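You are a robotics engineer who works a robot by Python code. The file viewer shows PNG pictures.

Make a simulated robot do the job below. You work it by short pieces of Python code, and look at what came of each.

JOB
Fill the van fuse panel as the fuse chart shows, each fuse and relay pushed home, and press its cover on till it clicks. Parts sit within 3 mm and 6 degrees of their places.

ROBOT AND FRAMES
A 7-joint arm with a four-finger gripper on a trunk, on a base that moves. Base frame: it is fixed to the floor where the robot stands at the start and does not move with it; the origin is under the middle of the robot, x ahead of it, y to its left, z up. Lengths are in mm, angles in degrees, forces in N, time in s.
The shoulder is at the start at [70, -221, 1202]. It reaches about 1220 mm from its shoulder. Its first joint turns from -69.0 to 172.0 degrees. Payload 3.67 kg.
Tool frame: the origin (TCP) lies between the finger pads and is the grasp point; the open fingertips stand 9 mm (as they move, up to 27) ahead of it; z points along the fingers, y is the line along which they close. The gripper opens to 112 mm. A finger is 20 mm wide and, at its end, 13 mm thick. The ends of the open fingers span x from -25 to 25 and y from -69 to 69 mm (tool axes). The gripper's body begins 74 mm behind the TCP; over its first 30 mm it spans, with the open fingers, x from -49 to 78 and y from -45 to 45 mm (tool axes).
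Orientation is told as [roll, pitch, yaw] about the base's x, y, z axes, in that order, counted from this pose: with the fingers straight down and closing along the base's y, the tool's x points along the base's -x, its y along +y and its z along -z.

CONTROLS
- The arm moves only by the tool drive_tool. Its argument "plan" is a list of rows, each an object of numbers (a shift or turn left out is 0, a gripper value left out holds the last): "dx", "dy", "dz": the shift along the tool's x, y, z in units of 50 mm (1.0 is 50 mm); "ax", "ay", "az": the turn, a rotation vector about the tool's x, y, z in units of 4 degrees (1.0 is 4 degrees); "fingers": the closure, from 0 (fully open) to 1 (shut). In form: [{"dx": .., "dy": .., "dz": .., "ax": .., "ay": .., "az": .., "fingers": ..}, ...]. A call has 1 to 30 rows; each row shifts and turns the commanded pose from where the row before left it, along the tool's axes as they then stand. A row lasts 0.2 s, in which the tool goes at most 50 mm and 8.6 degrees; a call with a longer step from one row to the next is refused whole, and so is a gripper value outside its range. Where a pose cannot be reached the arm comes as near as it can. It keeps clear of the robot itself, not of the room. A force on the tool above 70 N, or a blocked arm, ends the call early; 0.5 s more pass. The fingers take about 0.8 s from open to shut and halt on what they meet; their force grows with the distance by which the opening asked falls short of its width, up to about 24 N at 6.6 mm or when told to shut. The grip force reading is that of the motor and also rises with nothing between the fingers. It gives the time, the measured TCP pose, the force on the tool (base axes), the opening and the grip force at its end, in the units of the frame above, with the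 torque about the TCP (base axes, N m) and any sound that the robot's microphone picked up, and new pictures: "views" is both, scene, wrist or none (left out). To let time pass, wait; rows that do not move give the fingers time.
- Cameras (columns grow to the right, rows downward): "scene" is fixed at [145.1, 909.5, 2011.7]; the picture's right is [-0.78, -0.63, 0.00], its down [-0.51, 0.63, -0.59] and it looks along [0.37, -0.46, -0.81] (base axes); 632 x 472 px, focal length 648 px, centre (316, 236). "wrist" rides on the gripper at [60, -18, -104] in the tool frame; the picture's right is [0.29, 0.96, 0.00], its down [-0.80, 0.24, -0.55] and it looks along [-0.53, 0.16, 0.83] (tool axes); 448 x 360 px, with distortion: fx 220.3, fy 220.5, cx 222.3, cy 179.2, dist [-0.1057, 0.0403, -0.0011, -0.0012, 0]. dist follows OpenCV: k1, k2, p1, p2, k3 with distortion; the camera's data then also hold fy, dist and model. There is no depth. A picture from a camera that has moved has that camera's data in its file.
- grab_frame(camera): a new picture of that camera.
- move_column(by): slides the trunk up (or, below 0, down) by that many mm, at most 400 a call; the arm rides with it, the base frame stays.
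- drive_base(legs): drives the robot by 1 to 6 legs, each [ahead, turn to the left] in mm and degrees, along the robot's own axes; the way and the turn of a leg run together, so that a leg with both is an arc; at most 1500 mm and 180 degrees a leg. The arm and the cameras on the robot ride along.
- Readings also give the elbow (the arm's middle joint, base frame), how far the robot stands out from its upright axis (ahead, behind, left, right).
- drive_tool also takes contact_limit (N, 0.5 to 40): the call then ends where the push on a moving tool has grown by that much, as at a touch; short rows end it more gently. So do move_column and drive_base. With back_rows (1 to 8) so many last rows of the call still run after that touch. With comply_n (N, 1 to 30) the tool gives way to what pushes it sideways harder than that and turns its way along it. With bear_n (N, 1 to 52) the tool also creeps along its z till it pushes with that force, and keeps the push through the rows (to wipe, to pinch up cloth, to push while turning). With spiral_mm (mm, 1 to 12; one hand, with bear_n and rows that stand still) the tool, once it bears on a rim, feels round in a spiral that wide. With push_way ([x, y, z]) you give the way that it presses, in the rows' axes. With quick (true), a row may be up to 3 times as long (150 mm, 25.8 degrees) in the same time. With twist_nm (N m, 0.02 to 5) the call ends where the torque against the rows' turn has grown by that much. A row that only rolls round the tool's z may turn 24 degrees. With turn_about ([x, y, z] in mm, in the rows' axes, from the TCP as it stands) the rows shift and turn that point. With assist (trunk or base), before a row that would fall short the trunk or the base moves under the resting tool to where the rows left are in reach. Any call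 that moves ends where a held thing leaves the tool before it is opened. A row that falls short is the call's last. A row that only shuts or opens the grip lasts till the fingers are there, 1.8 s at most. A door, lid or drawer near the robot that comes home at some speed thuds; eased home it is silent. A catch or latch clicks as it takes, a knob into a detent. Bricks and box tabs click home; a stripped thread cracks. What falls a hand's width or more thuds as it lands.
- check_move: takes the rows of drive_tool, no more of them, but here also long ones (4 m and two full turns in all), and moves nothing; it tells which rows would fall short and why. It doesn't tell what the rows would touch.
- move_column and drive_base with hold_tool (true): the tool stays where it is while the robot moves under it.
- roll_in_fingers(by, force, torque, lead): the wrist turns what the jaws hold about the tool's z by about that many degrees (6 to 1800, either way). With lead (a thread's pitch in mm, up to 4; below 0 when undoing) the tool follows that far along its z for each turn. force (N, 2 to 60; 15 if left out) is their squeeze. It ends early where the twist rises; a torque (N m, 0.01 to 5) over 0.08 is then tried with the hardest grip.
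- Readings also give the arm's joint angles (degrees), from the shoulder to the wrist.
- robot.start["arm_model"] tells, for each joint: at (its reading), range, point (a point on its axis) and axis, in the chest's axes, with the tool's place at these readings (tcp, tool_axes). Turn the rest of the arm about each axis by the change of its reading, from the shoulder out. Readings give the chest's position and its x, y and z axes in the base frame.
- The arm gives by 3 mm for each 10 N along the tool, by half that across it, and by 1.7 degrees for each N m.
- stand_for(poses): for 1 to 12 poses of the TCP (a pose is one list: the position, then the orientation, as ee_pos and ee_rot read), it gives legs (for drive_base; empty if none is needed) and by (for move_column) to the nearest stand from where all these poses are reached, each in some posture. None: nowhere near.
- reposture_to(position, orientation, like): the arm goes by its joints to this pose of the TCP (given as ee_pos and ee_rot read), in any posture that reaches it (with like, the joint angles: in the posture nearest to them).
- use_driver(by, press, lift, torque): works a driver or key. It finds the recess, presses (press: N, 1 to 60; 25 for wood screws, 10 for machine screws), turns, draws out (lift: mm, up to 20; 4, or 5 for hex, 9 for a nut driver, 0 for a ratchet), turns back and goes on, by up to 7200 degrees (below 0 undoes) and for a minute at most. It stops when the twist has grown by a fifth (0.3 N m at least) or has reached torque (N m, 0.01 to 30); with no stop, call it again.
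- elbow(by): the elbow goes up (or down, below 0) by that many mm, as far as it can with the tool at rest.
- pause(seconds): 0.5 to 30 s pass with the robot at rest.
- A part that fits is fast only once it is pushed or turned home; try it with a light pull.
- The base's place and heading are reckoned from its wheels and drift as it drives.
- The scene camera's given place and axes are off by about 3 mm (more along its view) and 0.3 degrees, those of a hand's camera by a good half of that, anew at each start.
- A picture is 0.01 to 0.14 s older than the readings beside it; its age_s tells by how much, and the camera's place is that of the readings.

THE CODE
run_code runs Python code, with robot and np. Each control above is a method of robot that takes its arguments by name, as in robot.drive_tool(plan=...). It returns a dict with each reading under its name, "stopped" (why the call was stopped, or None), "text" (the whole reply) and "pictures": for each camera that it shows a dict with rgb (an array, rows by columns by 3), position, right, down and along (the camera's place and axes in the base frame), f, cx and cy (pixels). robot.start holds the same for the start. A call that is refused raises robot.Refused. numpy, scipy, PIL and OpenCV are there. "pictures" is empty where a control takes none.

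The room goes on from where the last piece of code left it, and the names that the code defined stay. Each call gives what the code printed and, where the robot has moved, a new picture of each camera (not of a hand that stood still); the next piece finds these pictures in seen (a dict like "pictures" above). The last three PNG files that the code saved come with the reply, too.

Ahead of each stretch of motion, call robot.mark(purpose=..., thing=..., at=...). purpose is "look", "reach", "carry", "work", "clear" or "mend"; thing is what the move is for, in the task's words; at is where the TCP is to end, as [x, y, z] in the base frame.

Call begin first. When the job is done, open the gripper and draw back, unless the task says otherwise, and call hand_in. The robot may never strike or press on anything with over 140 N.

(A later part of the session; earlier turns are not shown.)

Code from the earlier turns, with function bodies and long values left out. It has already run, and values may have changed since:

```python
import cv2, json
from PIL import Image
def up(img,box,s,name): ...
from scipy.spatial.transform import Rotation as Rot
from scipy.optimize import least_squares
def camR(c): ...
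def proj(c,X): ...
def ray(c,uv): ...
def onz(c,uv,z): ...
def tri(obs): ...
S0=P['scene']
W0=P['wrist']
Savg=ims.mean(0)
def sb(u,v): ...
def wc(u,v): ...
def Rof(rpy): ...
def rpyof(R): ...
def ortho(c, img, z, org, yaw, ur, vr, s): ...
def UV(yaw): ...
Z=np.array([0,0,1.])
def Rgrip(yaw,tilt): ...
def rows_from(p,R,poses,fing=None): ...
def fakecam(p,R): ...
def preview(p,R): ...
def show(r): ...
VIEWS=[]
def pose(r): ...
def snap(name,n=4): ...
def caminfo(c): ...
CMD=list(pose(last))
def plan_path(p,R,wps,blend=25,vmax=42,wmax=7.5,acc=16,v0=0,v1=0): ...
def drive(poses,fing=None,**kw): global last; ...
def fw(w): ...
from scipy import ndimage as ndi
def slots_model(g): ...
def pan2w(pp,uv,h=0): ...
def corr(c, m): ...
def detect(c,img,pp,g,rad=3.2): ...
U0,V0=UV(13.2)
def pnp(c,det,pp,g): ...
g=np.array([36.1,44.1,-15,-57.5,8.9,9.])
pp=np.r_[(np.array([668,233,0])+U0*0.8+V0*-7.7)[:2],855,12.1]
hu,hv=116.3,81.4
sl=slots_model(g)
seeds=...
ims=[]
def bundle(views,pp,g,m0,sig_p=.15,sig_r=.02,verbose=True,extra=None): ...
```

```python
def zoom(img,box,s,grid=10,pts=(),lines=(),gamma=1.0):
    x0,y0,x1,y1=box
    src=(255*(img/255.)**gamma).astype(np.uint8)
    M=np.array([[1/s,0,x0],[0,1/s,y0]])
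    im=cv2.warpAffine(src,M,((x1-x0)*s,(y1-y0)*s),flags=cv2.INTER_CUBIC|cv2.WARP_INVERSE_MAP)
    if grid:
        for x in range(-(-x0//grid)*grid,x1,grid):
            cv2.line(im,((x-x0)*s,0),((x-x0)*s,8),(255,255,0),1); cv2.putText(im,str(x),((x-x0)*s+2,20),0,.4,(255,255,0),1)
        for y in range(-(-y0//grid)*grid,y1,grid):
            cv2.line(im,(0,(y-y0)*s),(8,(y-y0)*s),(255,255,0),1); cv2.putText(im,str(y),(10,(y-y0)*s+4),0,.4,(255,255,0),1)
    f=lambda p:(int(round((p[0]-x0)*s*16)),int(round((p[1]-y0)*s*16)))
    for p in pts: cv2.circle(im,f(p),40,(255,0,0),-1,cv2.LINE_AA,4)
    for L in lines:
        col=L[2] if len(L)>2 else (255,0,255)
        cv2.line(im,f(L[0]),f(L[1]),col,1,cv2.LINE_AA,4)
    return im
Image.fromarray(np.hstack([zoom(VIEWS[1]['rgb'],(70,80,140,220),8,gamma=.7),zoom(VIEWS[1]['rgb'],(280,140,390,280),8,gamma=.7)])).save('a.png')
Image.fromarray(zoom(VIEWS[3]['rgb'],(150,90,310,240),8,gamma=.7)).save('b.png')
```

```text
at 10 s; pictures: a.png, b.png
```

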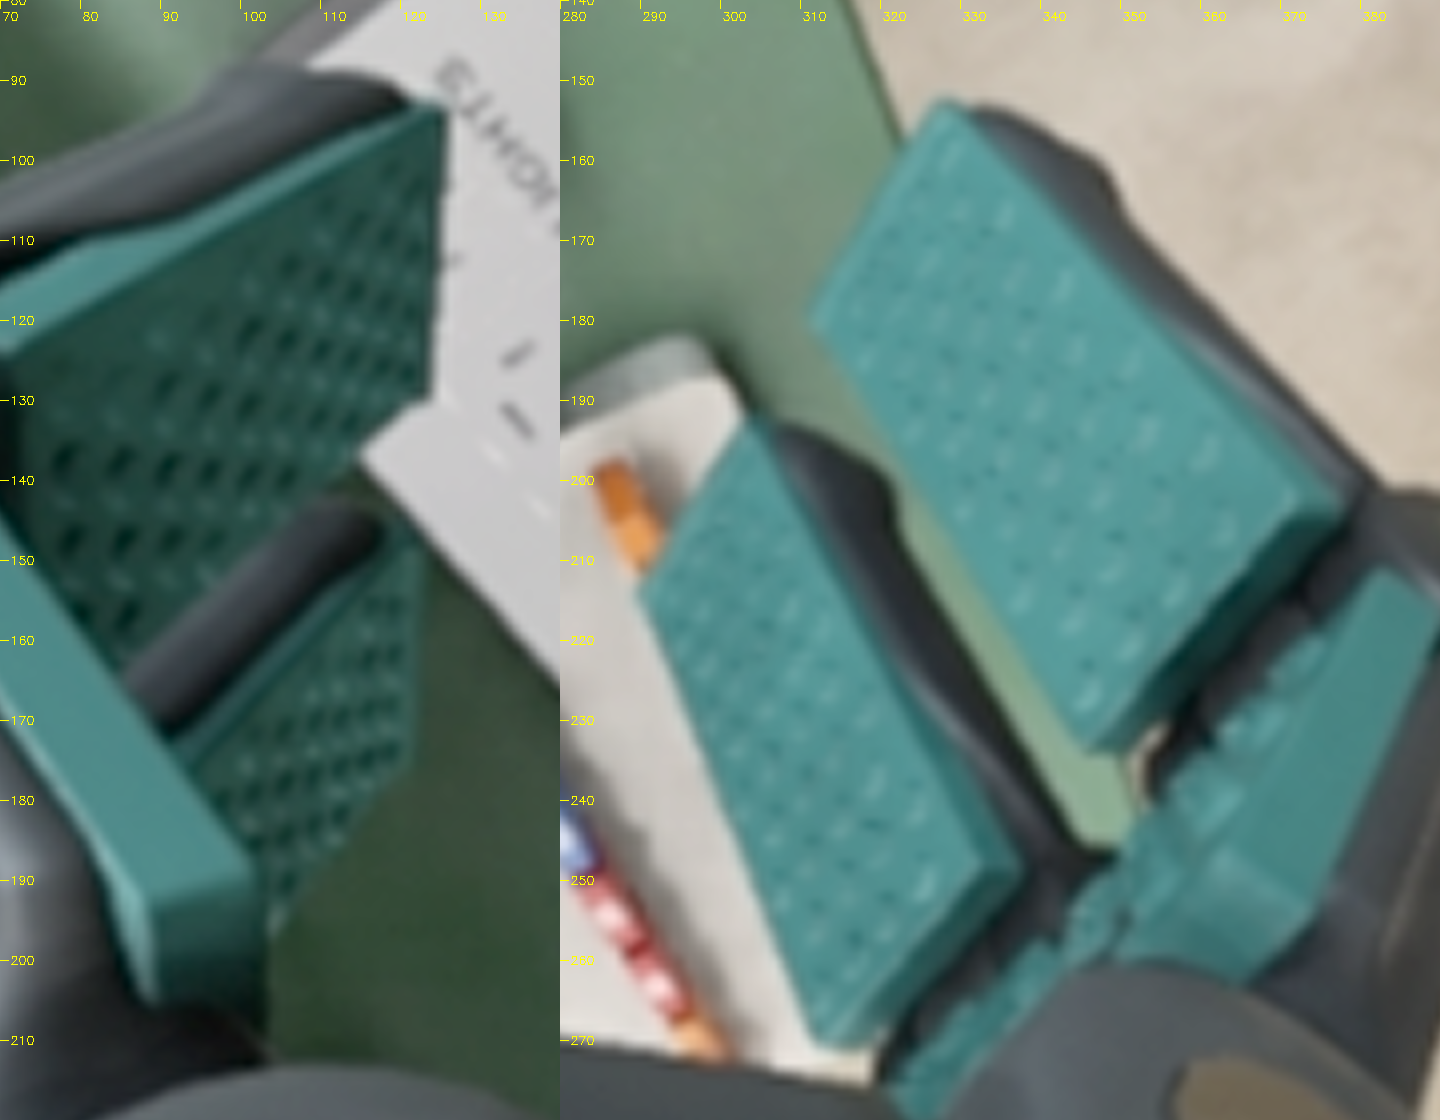

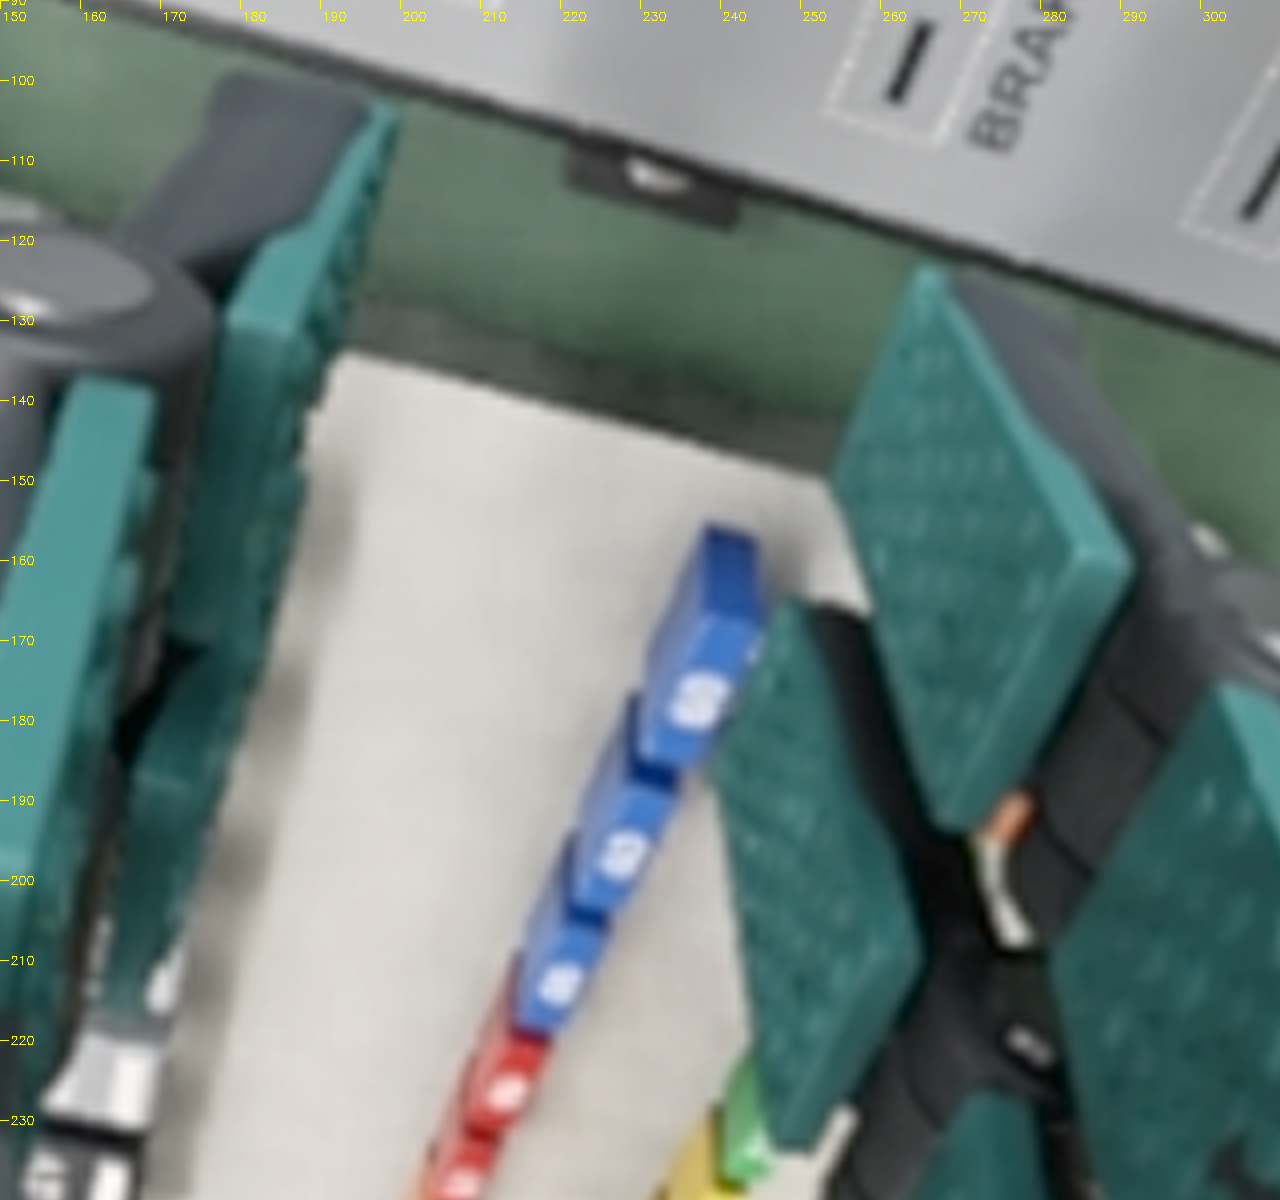

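```python
obsF=[(0,-1,25,0,(125.9,93.5)),(0,-1,5,0,(124.2,129.7)),(0,-1,-25,0,(121.5,175.6)),(0,-1,25,1,(70.6,124.7)),
(0,1,25,0,(327.5,152.2)),(0,1,5,0,(311,180.2)),(0,1,-5,0,(303.7,191.5)),(0,1,-25,0,(289.7,214.6)),(0,1,25,1,(372.2,203.1)),(0,1,5,1,(344.4,233.5)),(0,1,-5,1,(333.1,247.7)),(0,1,-25,1,(311.9,270.6)),
(1,-1,25,0,(199.7,103.5)),(1,-1,25,1,(186.5,131.2)),(1,1,25,0,(265.2,123)),(1,1,5,0,(253.5,150.5)),(1,1,-5,0,(247.9,164.7)),(1,1,-25,0,(238.5,186.2)),(1,1,25,1,(284.7,159.7)),(1,1,5,1,(267.2,193.1)),(1,1,-5,1,(259.7,209.4)),(1,1,-25,1,(245.6,233.1))]
print('mean cam in tool',np.mean([c['R'].T@(c['position']-c['p']) for c in VIEWS],0))
CRn=Rot.from_matrix(np.array([camR(c)@c['R'] for c in VIEWS])).mean().as_matrix(); print(CRn)
def toolcam(t,rv):
    c=dict(W0); c['position']=np.array(t); c['right'],c['down'],c['along']=Rot.from_rotvec(np.radians(rv)).as_matrix().T@CRn; return c
def resF(x):
    c=toolcam(x[:3],x[3:6]); z=x[6:8]; L,dl,xo,xi=x[8:12]; o=[]
    for k,sg,xx,top,uv in obsF:
        X=[np.sign(xx)*(xo if abs(xx)>10 else xi),sg*([56.05,20][k]+dl),z[k]-top*L]
        o+=list((proj(c,X)[0]-uv)/.5)
    return np.r_[o,(x[:3]-[60,-18,-104])/2,x[3:6]/.2,(xo-25)/.5,(xi-5)/.5,dl/.7]
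s=least_squares(resF,[60,-18,-104,0,0,0,9,25,40,0,25,5]); print(np.round(s.x,2)); print(np.round(np.sqrt(np.diag(np.linalg.inv(s.jac.T@s.jac))),2)); print(np.round(s.fun[:44].reshape(-1,2)*.5,1).tolist())
```

```text
mean cam in tool [  58.89197547  -17.86763407 -103.70771853]
[[ 2.88703067e-01  9.57418562e-01 -4.86818594e-04]
 [-7.96820267e-01  2.39993790e-01 -5.54509191e-01]
 [-5.30780559e-01  1.60476411e-01  8.32177457e-01]]
[ 6.063e+01 -1.786e+01 -1.040e+02  3.100e-01  7.000e-02  3.500e-01
  9.320e+00  2.772e+01  4.639e+01  1.510e+00  2.493e+01  5.100e+00]
[0.29 0.28 2.   0.13 0.12 0.07 2.06 2.1  0.28 0.16 0.13 0.11]
[[-0.9, -0.2], [-1.5, -0.3], [-1.2, -1.4], [2.0, 0.3], [0.1, -0.4], [0.3, -1.2], [0.0, 0.1], [0.5, -1.1], [-0.3, -0.9], [0.3, 1.1], [-0.6, 1.0], [-0.1, 1.7], [-1.7, -0.2], [1.4, 1.0], [0.6, 0.3], [0.9, 0.5], [1.2, -0.8], [1.2, 0.4], [-0.9, -1.1], [-0.7, 0.1], [-1.0, -0.9], [-0.2, 1.2]]
at 10 s; pictures: none, as the robot has not moved
```

```python
np.set_printoptions(suppress=True,linewidth=160)
def resF(x):
    c=toolcam(x[:3],x[3:6]); z=x[6:8]; L,dl,xo,xi=x[8:12]; o=[]
    for k,sg,xx,top,uv in obsF:
        X=[np.sign(xx)*(xo if abs(xx)>10 else xi),sg*([56.05,20][k]+dl+top*x[12+k]),z[k]-top*L]
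        o+=list((proj(c,X)[0]-uv)/.5)
    return np.r_[o,(x[:3]-[60,-18,-104])/2,x[3:6]/.2,(xo-25)/.5,(xi-5)/.5,dl/1]
s=least_squares(resF,[60,-18,-104,0,0,0,9,25,40,0,25,5,0,0]); print(np.round(s.x,2)); print(np.round(np.sqrt(np.diag(np.linalg.inv(s.jac.T@s.jac))),2)); print(np.round(s.fun[:44].reshape(-1,2)*.5,1).tolist())
p_,g_,m,e=bundle(VIEWS,pp,g,np.zeros(6),.7,.08,extra=lambda p,g,m:np.array([(g[0]-34)/.01]))
pp=p_; g=g_
for c,ee in zip(VIEWS,e):
    cc=corr(c,m+ee); c['cc']=cc; p,R=c['cmd']
    print(c['name'],'true cam in cmd frame',np.round(R.T@(cc['position']-p),2),np.round(np.degrees(Rot.from_matrix(CRn@(camR(cc)@R).T).as_rotvec()),2))
c=VIEWS[0]
Image.fromarray(ortho(c['cc'],c['rgb'],pp[2],pp[:2],pp[3],(120,420),(-110,110),4)).save('a.png')
```

```text
[  61.45  -17.67 -104.     -0.35   -0.13    0.13    6.84   24.71   44.08    0.3    24.8     5.13    1.82    1.7 ]
[0.4  0.31 2.   0.15 0.13 0.07 2.09 2.14 0.35 0.24 0.15 0.11 0.22 0.19]
[[0.0, 0.3], [-0.6, 0.3], [-0.2, -0.8], [0.4, -0.4], [0.0, 0.1], [-0.1, -0.7], [-0.6, 0.7], [-0.3, -0.6], [0.1, -0.6], [0.6, 0.6], [-0.4, 0.4], [0.1, 0.4], [0.2, 0.3], [-0.1, 0.6], [-0.2, 0.3], [-0.0, 0.6], [0.1, -0.5], [0.1, 0.6], [0.1, -0.6], [0.1, -0.0], [-0.3, -1.0], [0.5, 0.5]]
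panel [660.29 227.9  865.48  12.08] [0.75 0.88 1.95 0.21]
g [ 34.    44.1  -11.89 -51.94   8.35   8.29]
mount [ 0.2  -0.1  -0.18  0.08  0.06  0.17] [0.89 1.27 1.63 0.08 0.13 0.18] cost 38.9
v1 [ 0.09 -0.04  0.16  0.    0.01  0.02] 0.08
v2 [ 0.08 -0.05 -0.22  0.01  0.04  0.  ] 0.121
v3 [-1.1  -0.51  0.54  0.02 -0.   -0.09] 0.122
v4 [ 0.75  0.63 -0.49 -0.02 -0.03  0.08] 0.137
v1 true cam in cmd frame [  59.07  -16.91 -102.9 ] [ 0.09 -0.    0.12]
v2 true cam in cmd frame [  58.92  -19.32 -103.95] [0.17 0.02 0.6 ]
v3 true cam in cmd frame [  60.48  -19.54 -103.06] [0.28 0.2  0.34]
v4 true cam in cmd frame [  60.58  -18.18 -103.04] [0.29 0.   0.46]
at 10 s; pictures: a.png
```

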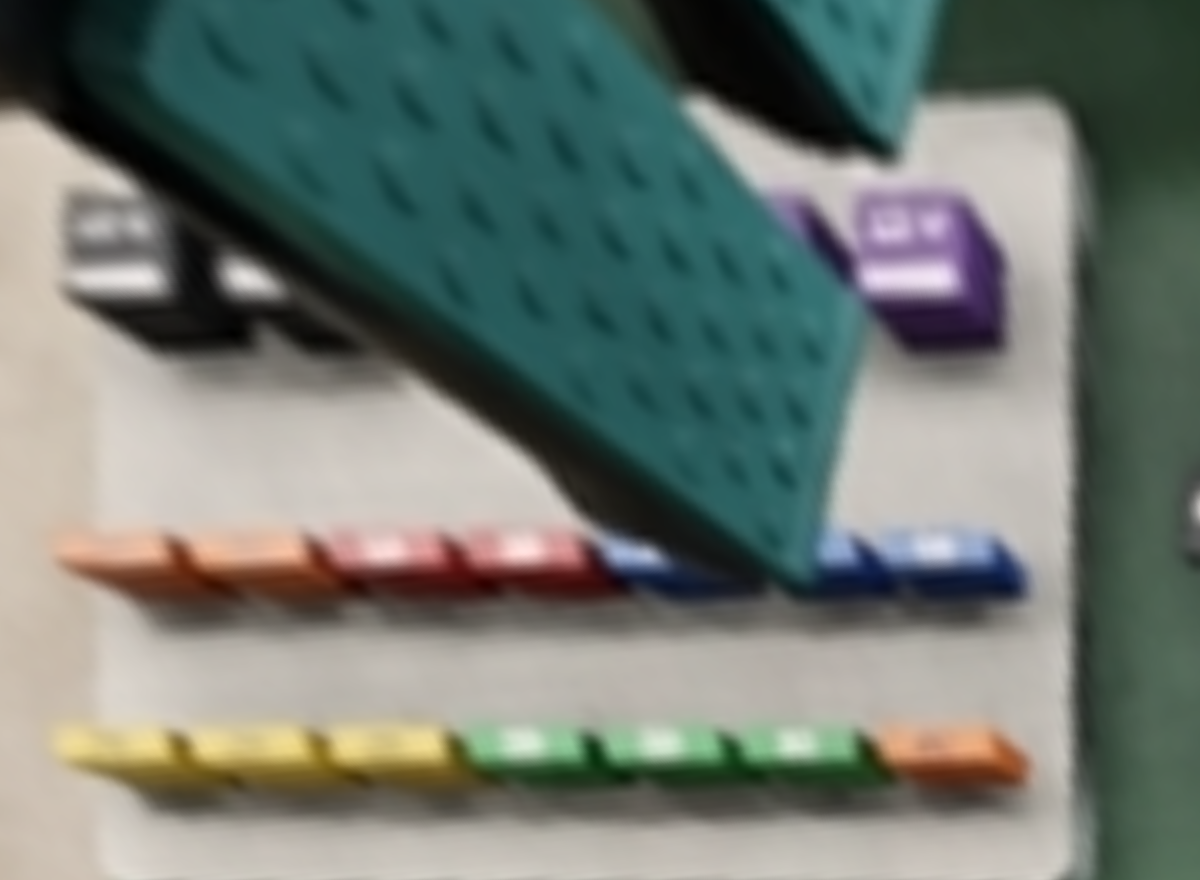

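```python
Sc=dict(S0); Sc['rgb']=Savg.astype(np.uint8)
def w2pan(X):
    U,V=UV(pp[3]); d=np.atleast_2d(X)-pp[:3]; return np.c_[d@U,d@V,d[:,2]]
# plate corners from the wrist views
for nm in('v2','v3','v4'):
    c=[v for v in VIEWS if v['name']==nm][0]
    print(nm,[np.round(w2pan(onz(c['cc'],np.array(s[1])/3-.5,pp[2]))[0,:2],1).tolist() for s in seeds[nm]])
Image.fromarray(zoom(Sc['rgb'],(255,175,390,305),8)).save('a.png')
Image.fromarray(zoom(Sc['rgb'],(170,270,345,435),7)).save('b.png')
Image.fromarray(zoom(VIEWS[0]['rgb'],(270,105,430,205),8)).save('c.png')
```

```text
v2 [[-110.2, -74.5], [107.7, -75.8], [109.5, 78.0], [-93.1, -51.9]]
v3 [[108.6, 79.0], [107.6, -75.1], [-110.5, -74.1], [-51.2, 52.1]]
v4 [[109.5, 79.0], [109.2, -74.1], [50.7, 52.2], [25.1, -52.2]]
at 10 s; pictures: a.png, b.png, c.png
```

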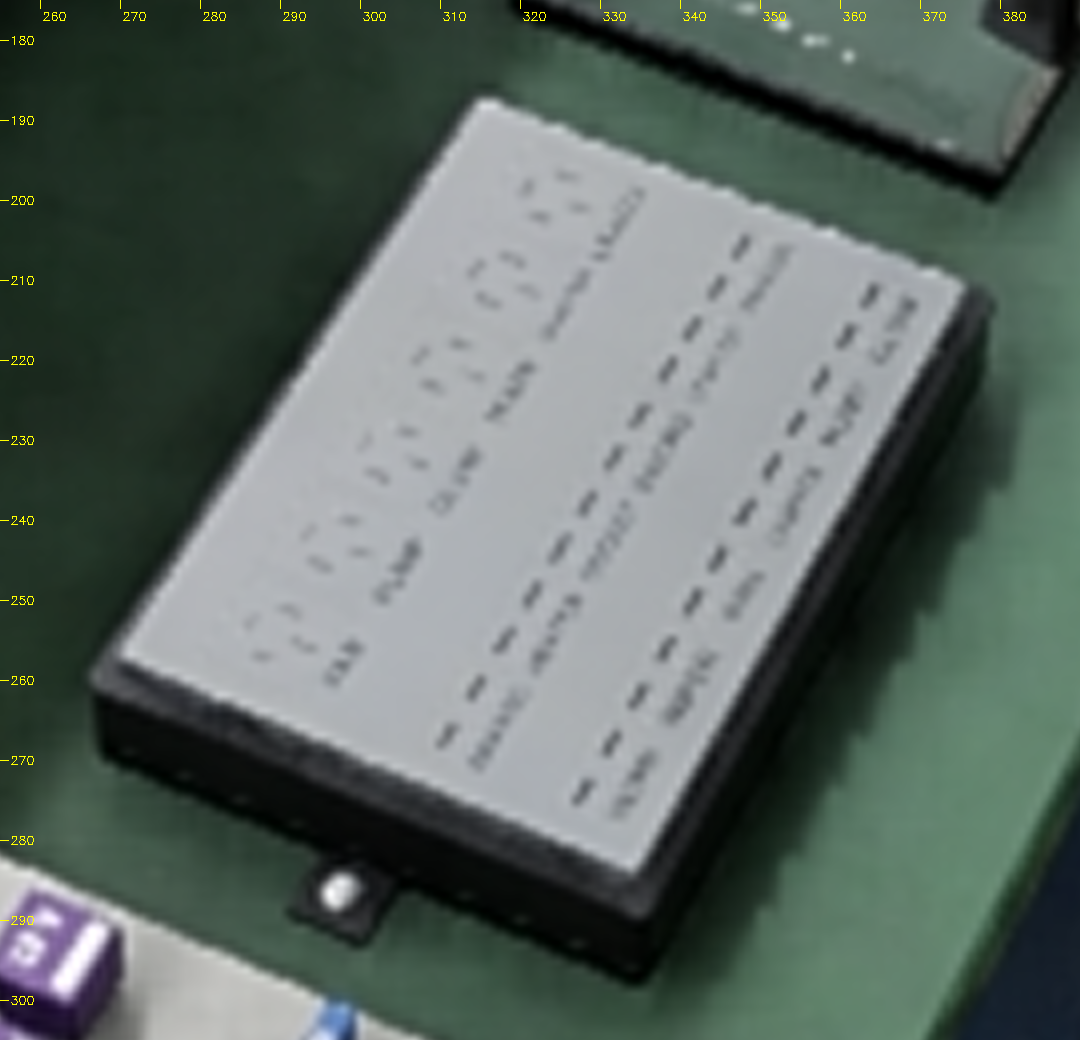

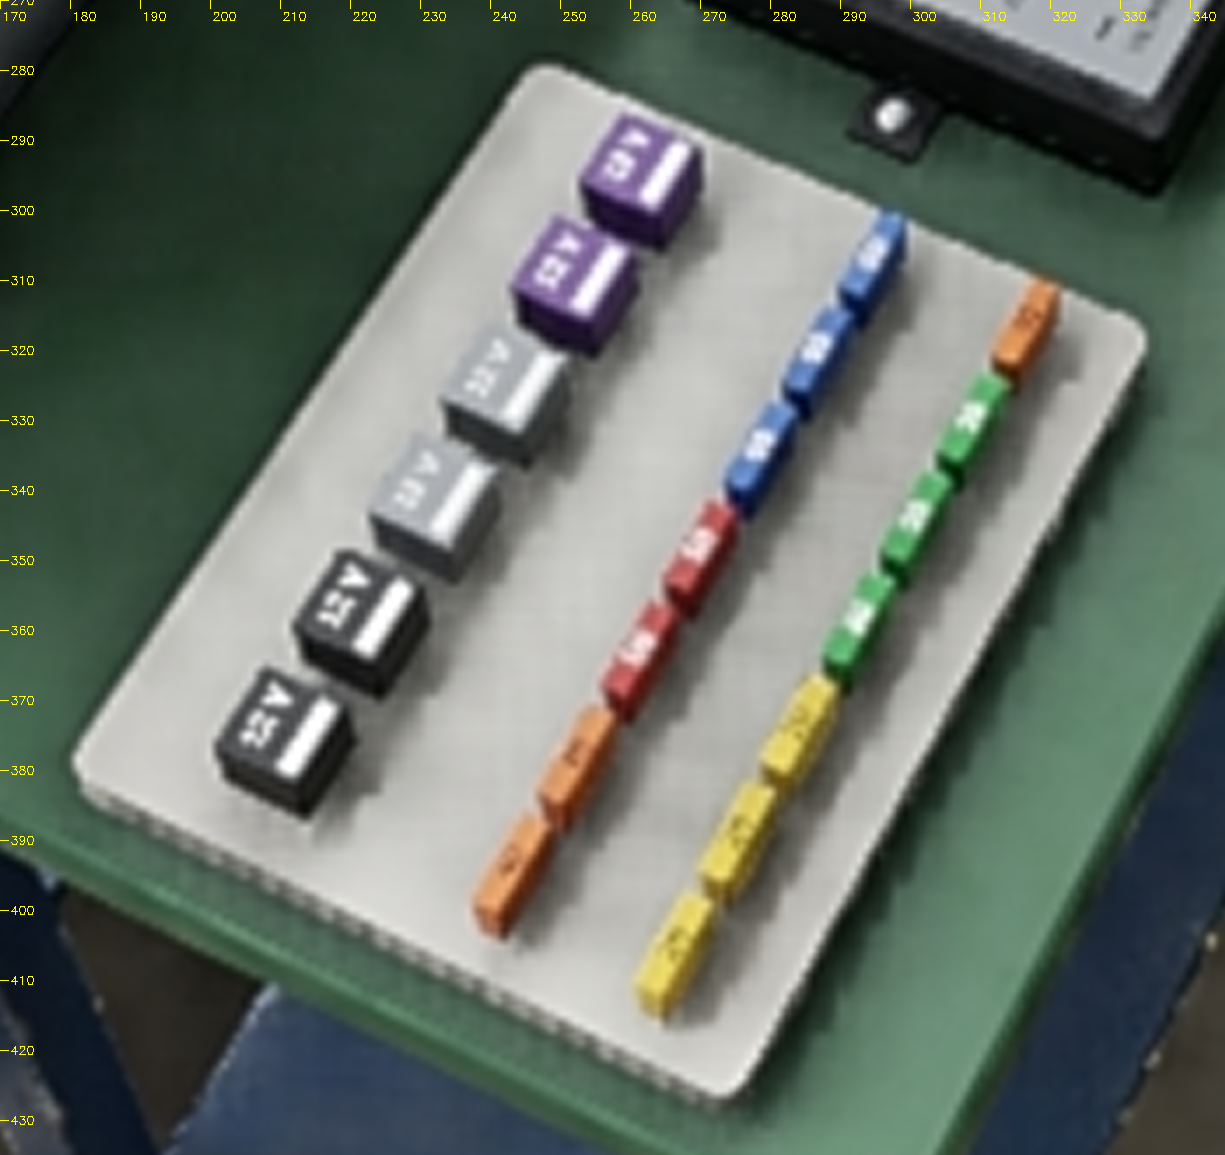

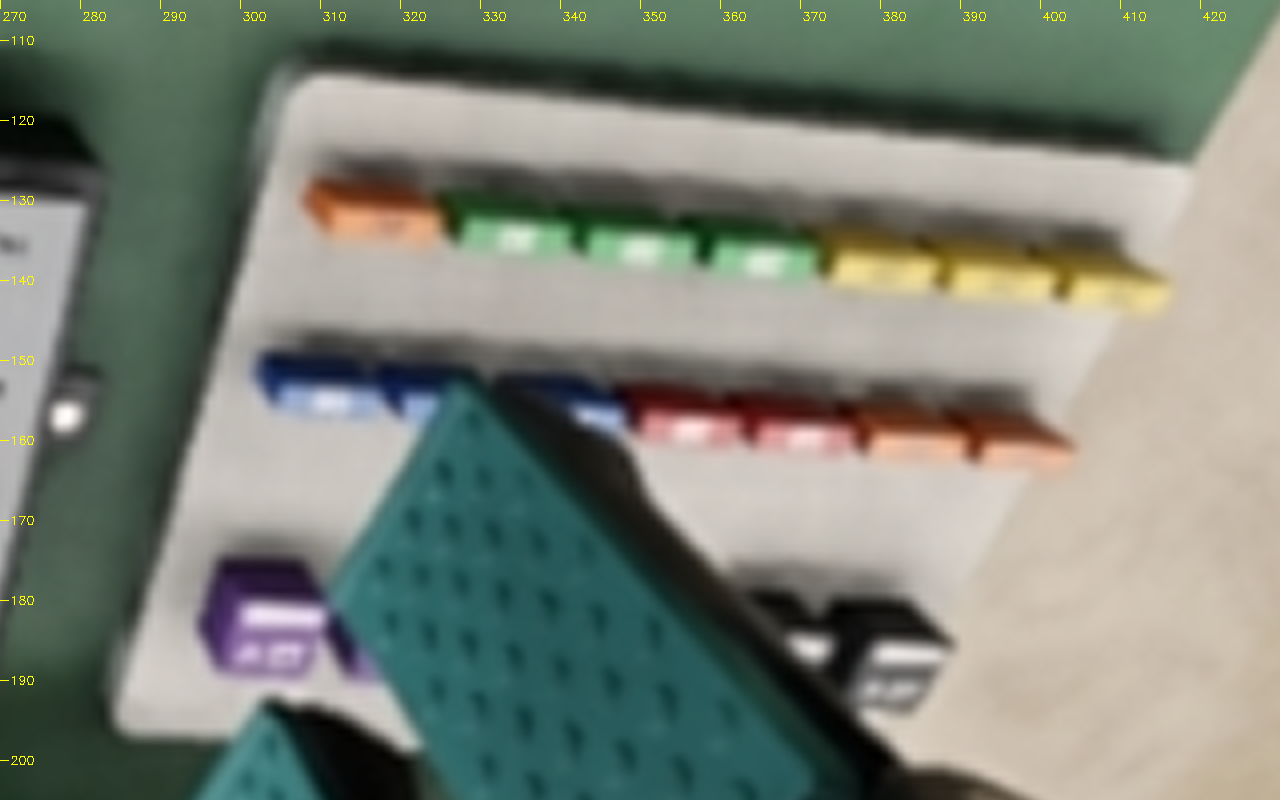

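```python
g=np.array([34,42.05,-13.95,-54,8.35,8.3]); pp[:3]=pan2w(pp,[0,2.05])[0]; print(pp)
sl=slots_model(g)
sd=[((-109,77),(483,95)),((109,77),(113,652)),((109,-77),(632,874)),((-109,-77),(966,283)),(sl[4,:2],(447,736)),(sl[6,:2],(583,791)),(sl[45,:2],(742,245)),(sl[47,:2],(871,295))]
X=pan2w(pp,np.array([s[0] for s in sd])); uv=np.array([s[1] for s in sd])/8+[255,175]
s=least_squares(lambda m:np.r_[(proj(corr(Sc,m),X)-uv).ravel()/.25,m[:3]/6,m[3:]/.4],np.zeros(6)); print(np.round(s.x,2),np.round(s.fun[:16]*.25,1))
Scc=corr(Sc,s.x)
v1=VIEWS[0]['cc'];v2=VIEWS[1]['cc'];v4=VIEWS[3]['cc']
B=lambda u,v:np.array([170+u/7,270+v/7]); C=lambda u,v:np.array([270+u/8,105+v/8]); D=lambda u,v:np.array([150+u/8,90+v/8])
for n,o in [('blue R',[(Scc,B(873,254)),(v1,C(331,400)),(v4,D(700,700))]),('blue2',[(Scc,B(817,349)),(v4,D(623,855))]),('blue3',[(Scc,B(760,446)),(v4,D(560,985))]),('red R',[(Scc,B(700,547)),(v1,C(692,429)),(v4,D(507,1090))]),('red L',[(Scc,B(640,650)),(v1,C(807,437))]),
 ('green R',[(Scc,B(972,418)),(v1,C(518,237))]),('green L',[(Scc,B(860,618)),(v1,C(765,260))]),('yellow L',[(Scc,B(675,947)),(v1,C(1118,293))]),('purple bar',[(Scc,B(666,173)),(v1,C(282,614))]),('black bar',[(Scc,B(308,738)),(v1,C(900,652))]),
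 ('tray c',[(Scc,B(1155,325)),(v1,C(290,72))]),('tray c2',[(Scc,B(538,52)),(v1,C(112,735))]),('screw',[(Scc,B(891,115)),(v1,C(66,415))])]:
    X,e=tri(o); print(n,np.round(w2pan(X)[0],1),e)
Image.fromarray(ortho(Scc,Sc['rgb'],pp[2]-3,pp[:2],pp[3],(120,420),(-110,110),4)).save('a.png')
```

```text
[662.29080442 228.33330857 865.47914609  12.08235888]
[ 1.55 -5.53  4.35 -0.11  0.32  0.2 ] [-0.3  0.2  0.3 -0.1  0.2 -0.3  0.3  0.2 -0.3 -0.1 -0.3  0.2  0.1 -0.1  0.  -0.1]
blue R [189.9 -25.8  -7.4] [array([-0.3,  0.1]), array([-0.1,  0.1]), array([ 0.7, -0. ])]
blue2 [224.8 -25.6  -7.4] [array([-0.5, -0.1]), array([ 0.8, -0.1])]
blue3 [259.7 -25.6  -7.2] [array([-0.6, -0.1]), array([ 0.9, -0.1])]
red R [294.9 -25.7  -7.7] [array([-0.7,  0. ]), array([-0.2,  0. ]), array([0.9, 0.2])]
red L [329.4 -27.1  -6.6] [array([-0.2, -0.1]), array([ 0.1, -0.2])]
green R [224.7 -76.4  -6.4] [array([-0.2, -0.1]), array([ 0.1, -0.2])]
green L [293.8 -76.7  -6.4] [array([-0.2, -0.1]), array([ 0.1, -0.2])]
yellow L [399.  -76.6  -7.7] [array([-0.4, -0.2]), array([ 0.1, -0.4])]
purple bar [194.4  40.   -3.8] [array([-0.1, -0.1]), array([ 0. , -0.1])]
black bar [392.8  40.5  -5.4] [array([-0.2, -0.2]), array([ 0.1, -0.2])]
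tray c [ 163.  -105.6  -28.4] [array([0., 0.]), array([-0. ,  0.1])]
tray c2 [164.2 102.9 -24.7] [array([0. , 0.1]), array([-0. ,  0.1])]
screw [129.2  -0.3 -37. ] [array([0.1, 0.1]), array([-0. ,  0.2])]
at 10 s; pictures: a.png
```

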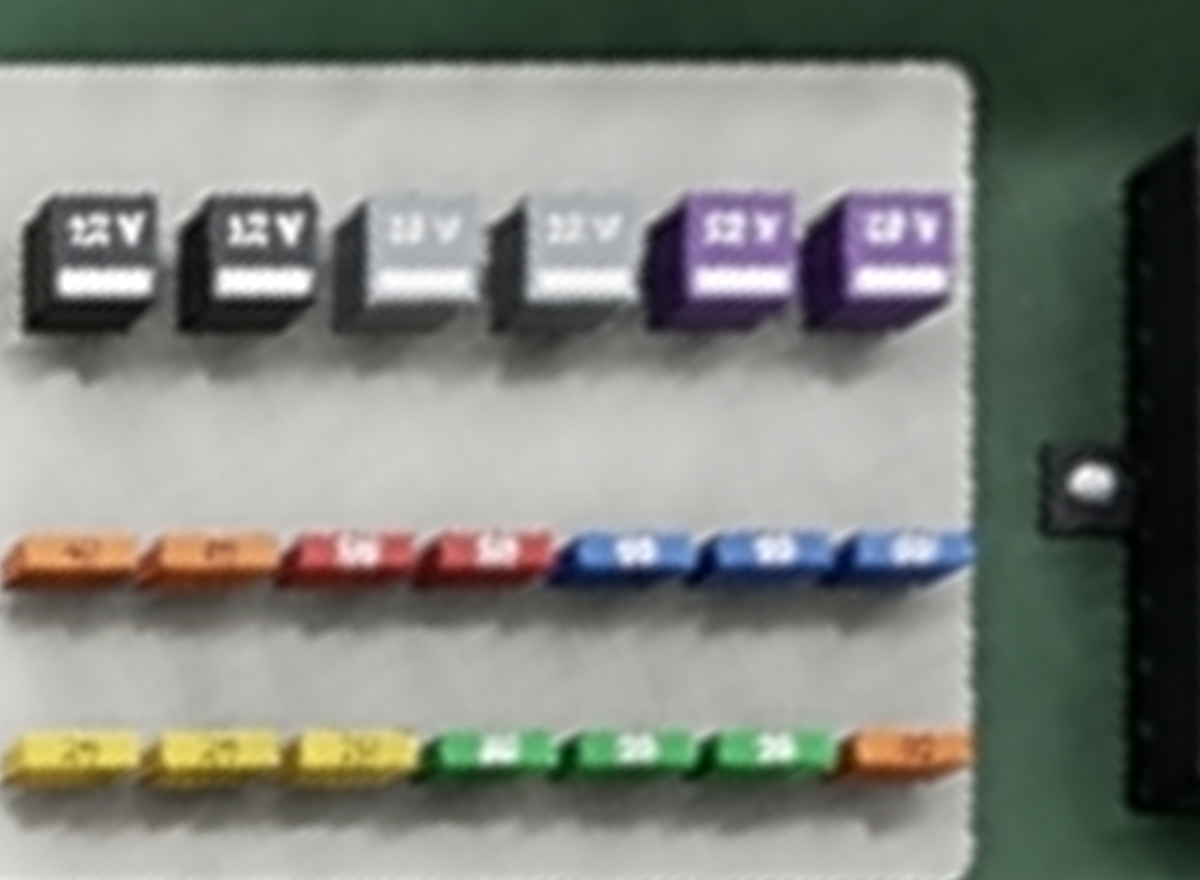

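```python
def resF2(x): return np.r_[resF(x)[:44],(x[:3]-[60,-18,-104])/2,(x[3:6]-m[3:])/.12,(x[10]-25)/.5,(x[11]-5)/.5,x[9]/1,(x[6]-9)/.7,(x[7]-26.5)/.7]
s=least_squares(resF2,[60,-18,-104,0,0,0,9,25,40,0,25,5,0,0]); print(np.round(s.x,2),s.cost)
TC=toolcam(s.x[:3],s.x[3:6])      # true camera in the tool frame
ZT40=s.x[7]
def cam_at(p,R):
    c=dict(TC); c['position']=p+R@TC['position']; c['right'],c['down'],c['along']=camR(TC)@R.T; return c
def tool_of(c):
    R=camR(c).T@camR(TC); return c['position']-R@TC['position'],R
def dpose(a,b):
    U,V=UV(pp[3]); M=np.array([U,V,Z]); return np.round(np.r_[M@(a[0]-b[0]),M@np.degrees(Rot.from_matrix(a[1]@b[1].T).as_rotvec())],2)
CTn=np.array([59.6,-18.0,-104.])
def camread(c):
    R=camR(c).T@CRn; return c['position']-R@CTn,R
for c in VIEWS:
    t=tool_of(c['cc']); print(c['name'],'vis-cmd',dpose(t,c['cmd']),'vis-read',dpose(t,(c['p'],c['R'])),'vis-camread',dpose(t,camread(c)))
```

```text
[  61.06  -17.76 -102.69   -0.11   -0.03    0.18    8.67   26.67   44.44    0.42   24.78    5.13    1.64    1.59] 23.059644529262364
v1 vis-cmd [ 0.44  1.77  0.    0.19 -0.02  0.07] vis-read [ 0.44  1.77  0.    0.19 -0.02  0.07] vis-camread [-0.09  0.85  1.03  0.2   0.07  0.04]
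v2 vis-cmd [-0.04  2.25  0.96  0.38 -0.1  -0.32] vis-read [ 0.84  1.01  0.16  0.16 -0.04  0.18] vis-camread [ 0.48  0.41  1.34  0.19 -0.12  0.07]
v3 vis-cmd [-0.21  1.52 -0.07  0.14 -0.46 -0.  ] vis-read [ 1.59  0.27  2.13 -0.15 -0.25 -0.  ] vis-camread [ 1.03  1.11  0.43 -0.04 -0.21  0.13]
v4 vis-cmd [-0.22  0.53 -0.15  0.1  -0.44 -0.2 ] vis-read [ 1.41  0.15  1.65  0.2  -0.24  0.02] vis-camread [ 0.51 -0.73  2.12  0.04 -0.19 -0.01]
at 10 s; pictures: none, as the robot has not moved
```

```python
U,V=UV(pp[3]); BIAS=U*.8+V*.6+Z*1.1
def Wp(u,v,h): return pp[:3]+U*u+V*v+Z*h
TILT=30; RG=Rgrip(pp[3],TILT)
def grasp_tcp(top,c=8,h=12,zt=26.8,R=None):
    R=RG if R is None else R
    return top-U*c-Z*h-R@np.array([25,0,zt])
CMD[:]=tool_of(VIEWS[3]['cc'])
RELAY_U=[394.5-40*i for i in range(6)]; RELAY_V=48.; RELAY_TOP=-4.
tgt=grasp_tcp(Wp(RELAY_U[3],RELAY_V,RELAY_TOP)); print(tgt, w2pan(CMD[0]))
robot.mark(purpose='reach',thing='grey relay',at=list(tgt))
ps,_=plan_path(*CMD,[(tgt+Z*55-U*25,RG),(tgt+Z*30,RG)])
r=drive(ps); show(r); print(r['elbow'],r['joint angles']); c=snap('v5')
def readpose(c):
    a=(c['p']+BIAS,c['R']); b=camread(c); b=(b[0]+BIAS,b[1])
    return (a[0]+b[0])/2,Rot.from_matrix(np.array([a[1],b[1]])).mean().as_matrix()
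print('read-cmd',dpose(readpose(c),CMD))
def boxlines(cam,top,du,dv,h,col=(255,0,255),R=None):
    ax=np.array([U,V,Z]) if R is None else R
    P8=np.array([top+ax[0]*a*du/2+ax[1]*b*dv/2-ax[2]*k*h for k in(0,1) for a,b in((1,1),(1,-1),(-1,-1),(-1,1))]); q=proj(cam,P8)
    E=[(0,1),(1,2),(2,3),(3,0),(2,6),(3,7),(6,7)]
    return [(q[a],q[b],col) for a,b in E]
cam=cam_at(*CMD); L=[]
for u in RELAY_U: L+=boxlines(cam,Wp(u,RELAY_V,RELAY_TOP),28,28,25)
for i in range(7):
    for v in(-26,-76): L+=boxlines(cam,Wp(399.5-35*i,v,-7),29.2,8.9,22)
Image.fromarray(zoom(c['rgb'],(140,0,448,250),5,grid=20,lines=L)).save('a.png')
Image.fromarray(zoom(c['rgb'],(160,0,300,200),7)).save('b.png')
```

```text
[651.71738005 507.0448336  885.18862691] [[108.15169584  12.0606081   79.37572322]]
{'stopped': None, 'time': 12.1, 'ee_pos': [654.5, 505.7, 917.1], 'ee_rot': [0.0, -30.4, 102.1], 'wrist_force': [0.2, 0.1, -0.2], 'torque': [0.02, 0.0, 0.0], 'grip_width': 40.0, 'gripper_force': 0.0}
[629.5, -29.7, 1325.6] [106.0, 7.3, 55.9, 84.4, -55.3, -32.4, -23.5]
read-cmd [-1.12  2.72  2.08 -0.03  0.35  0.04]
at 12 s; pictures: scene, wrist, a.png, b.png
```

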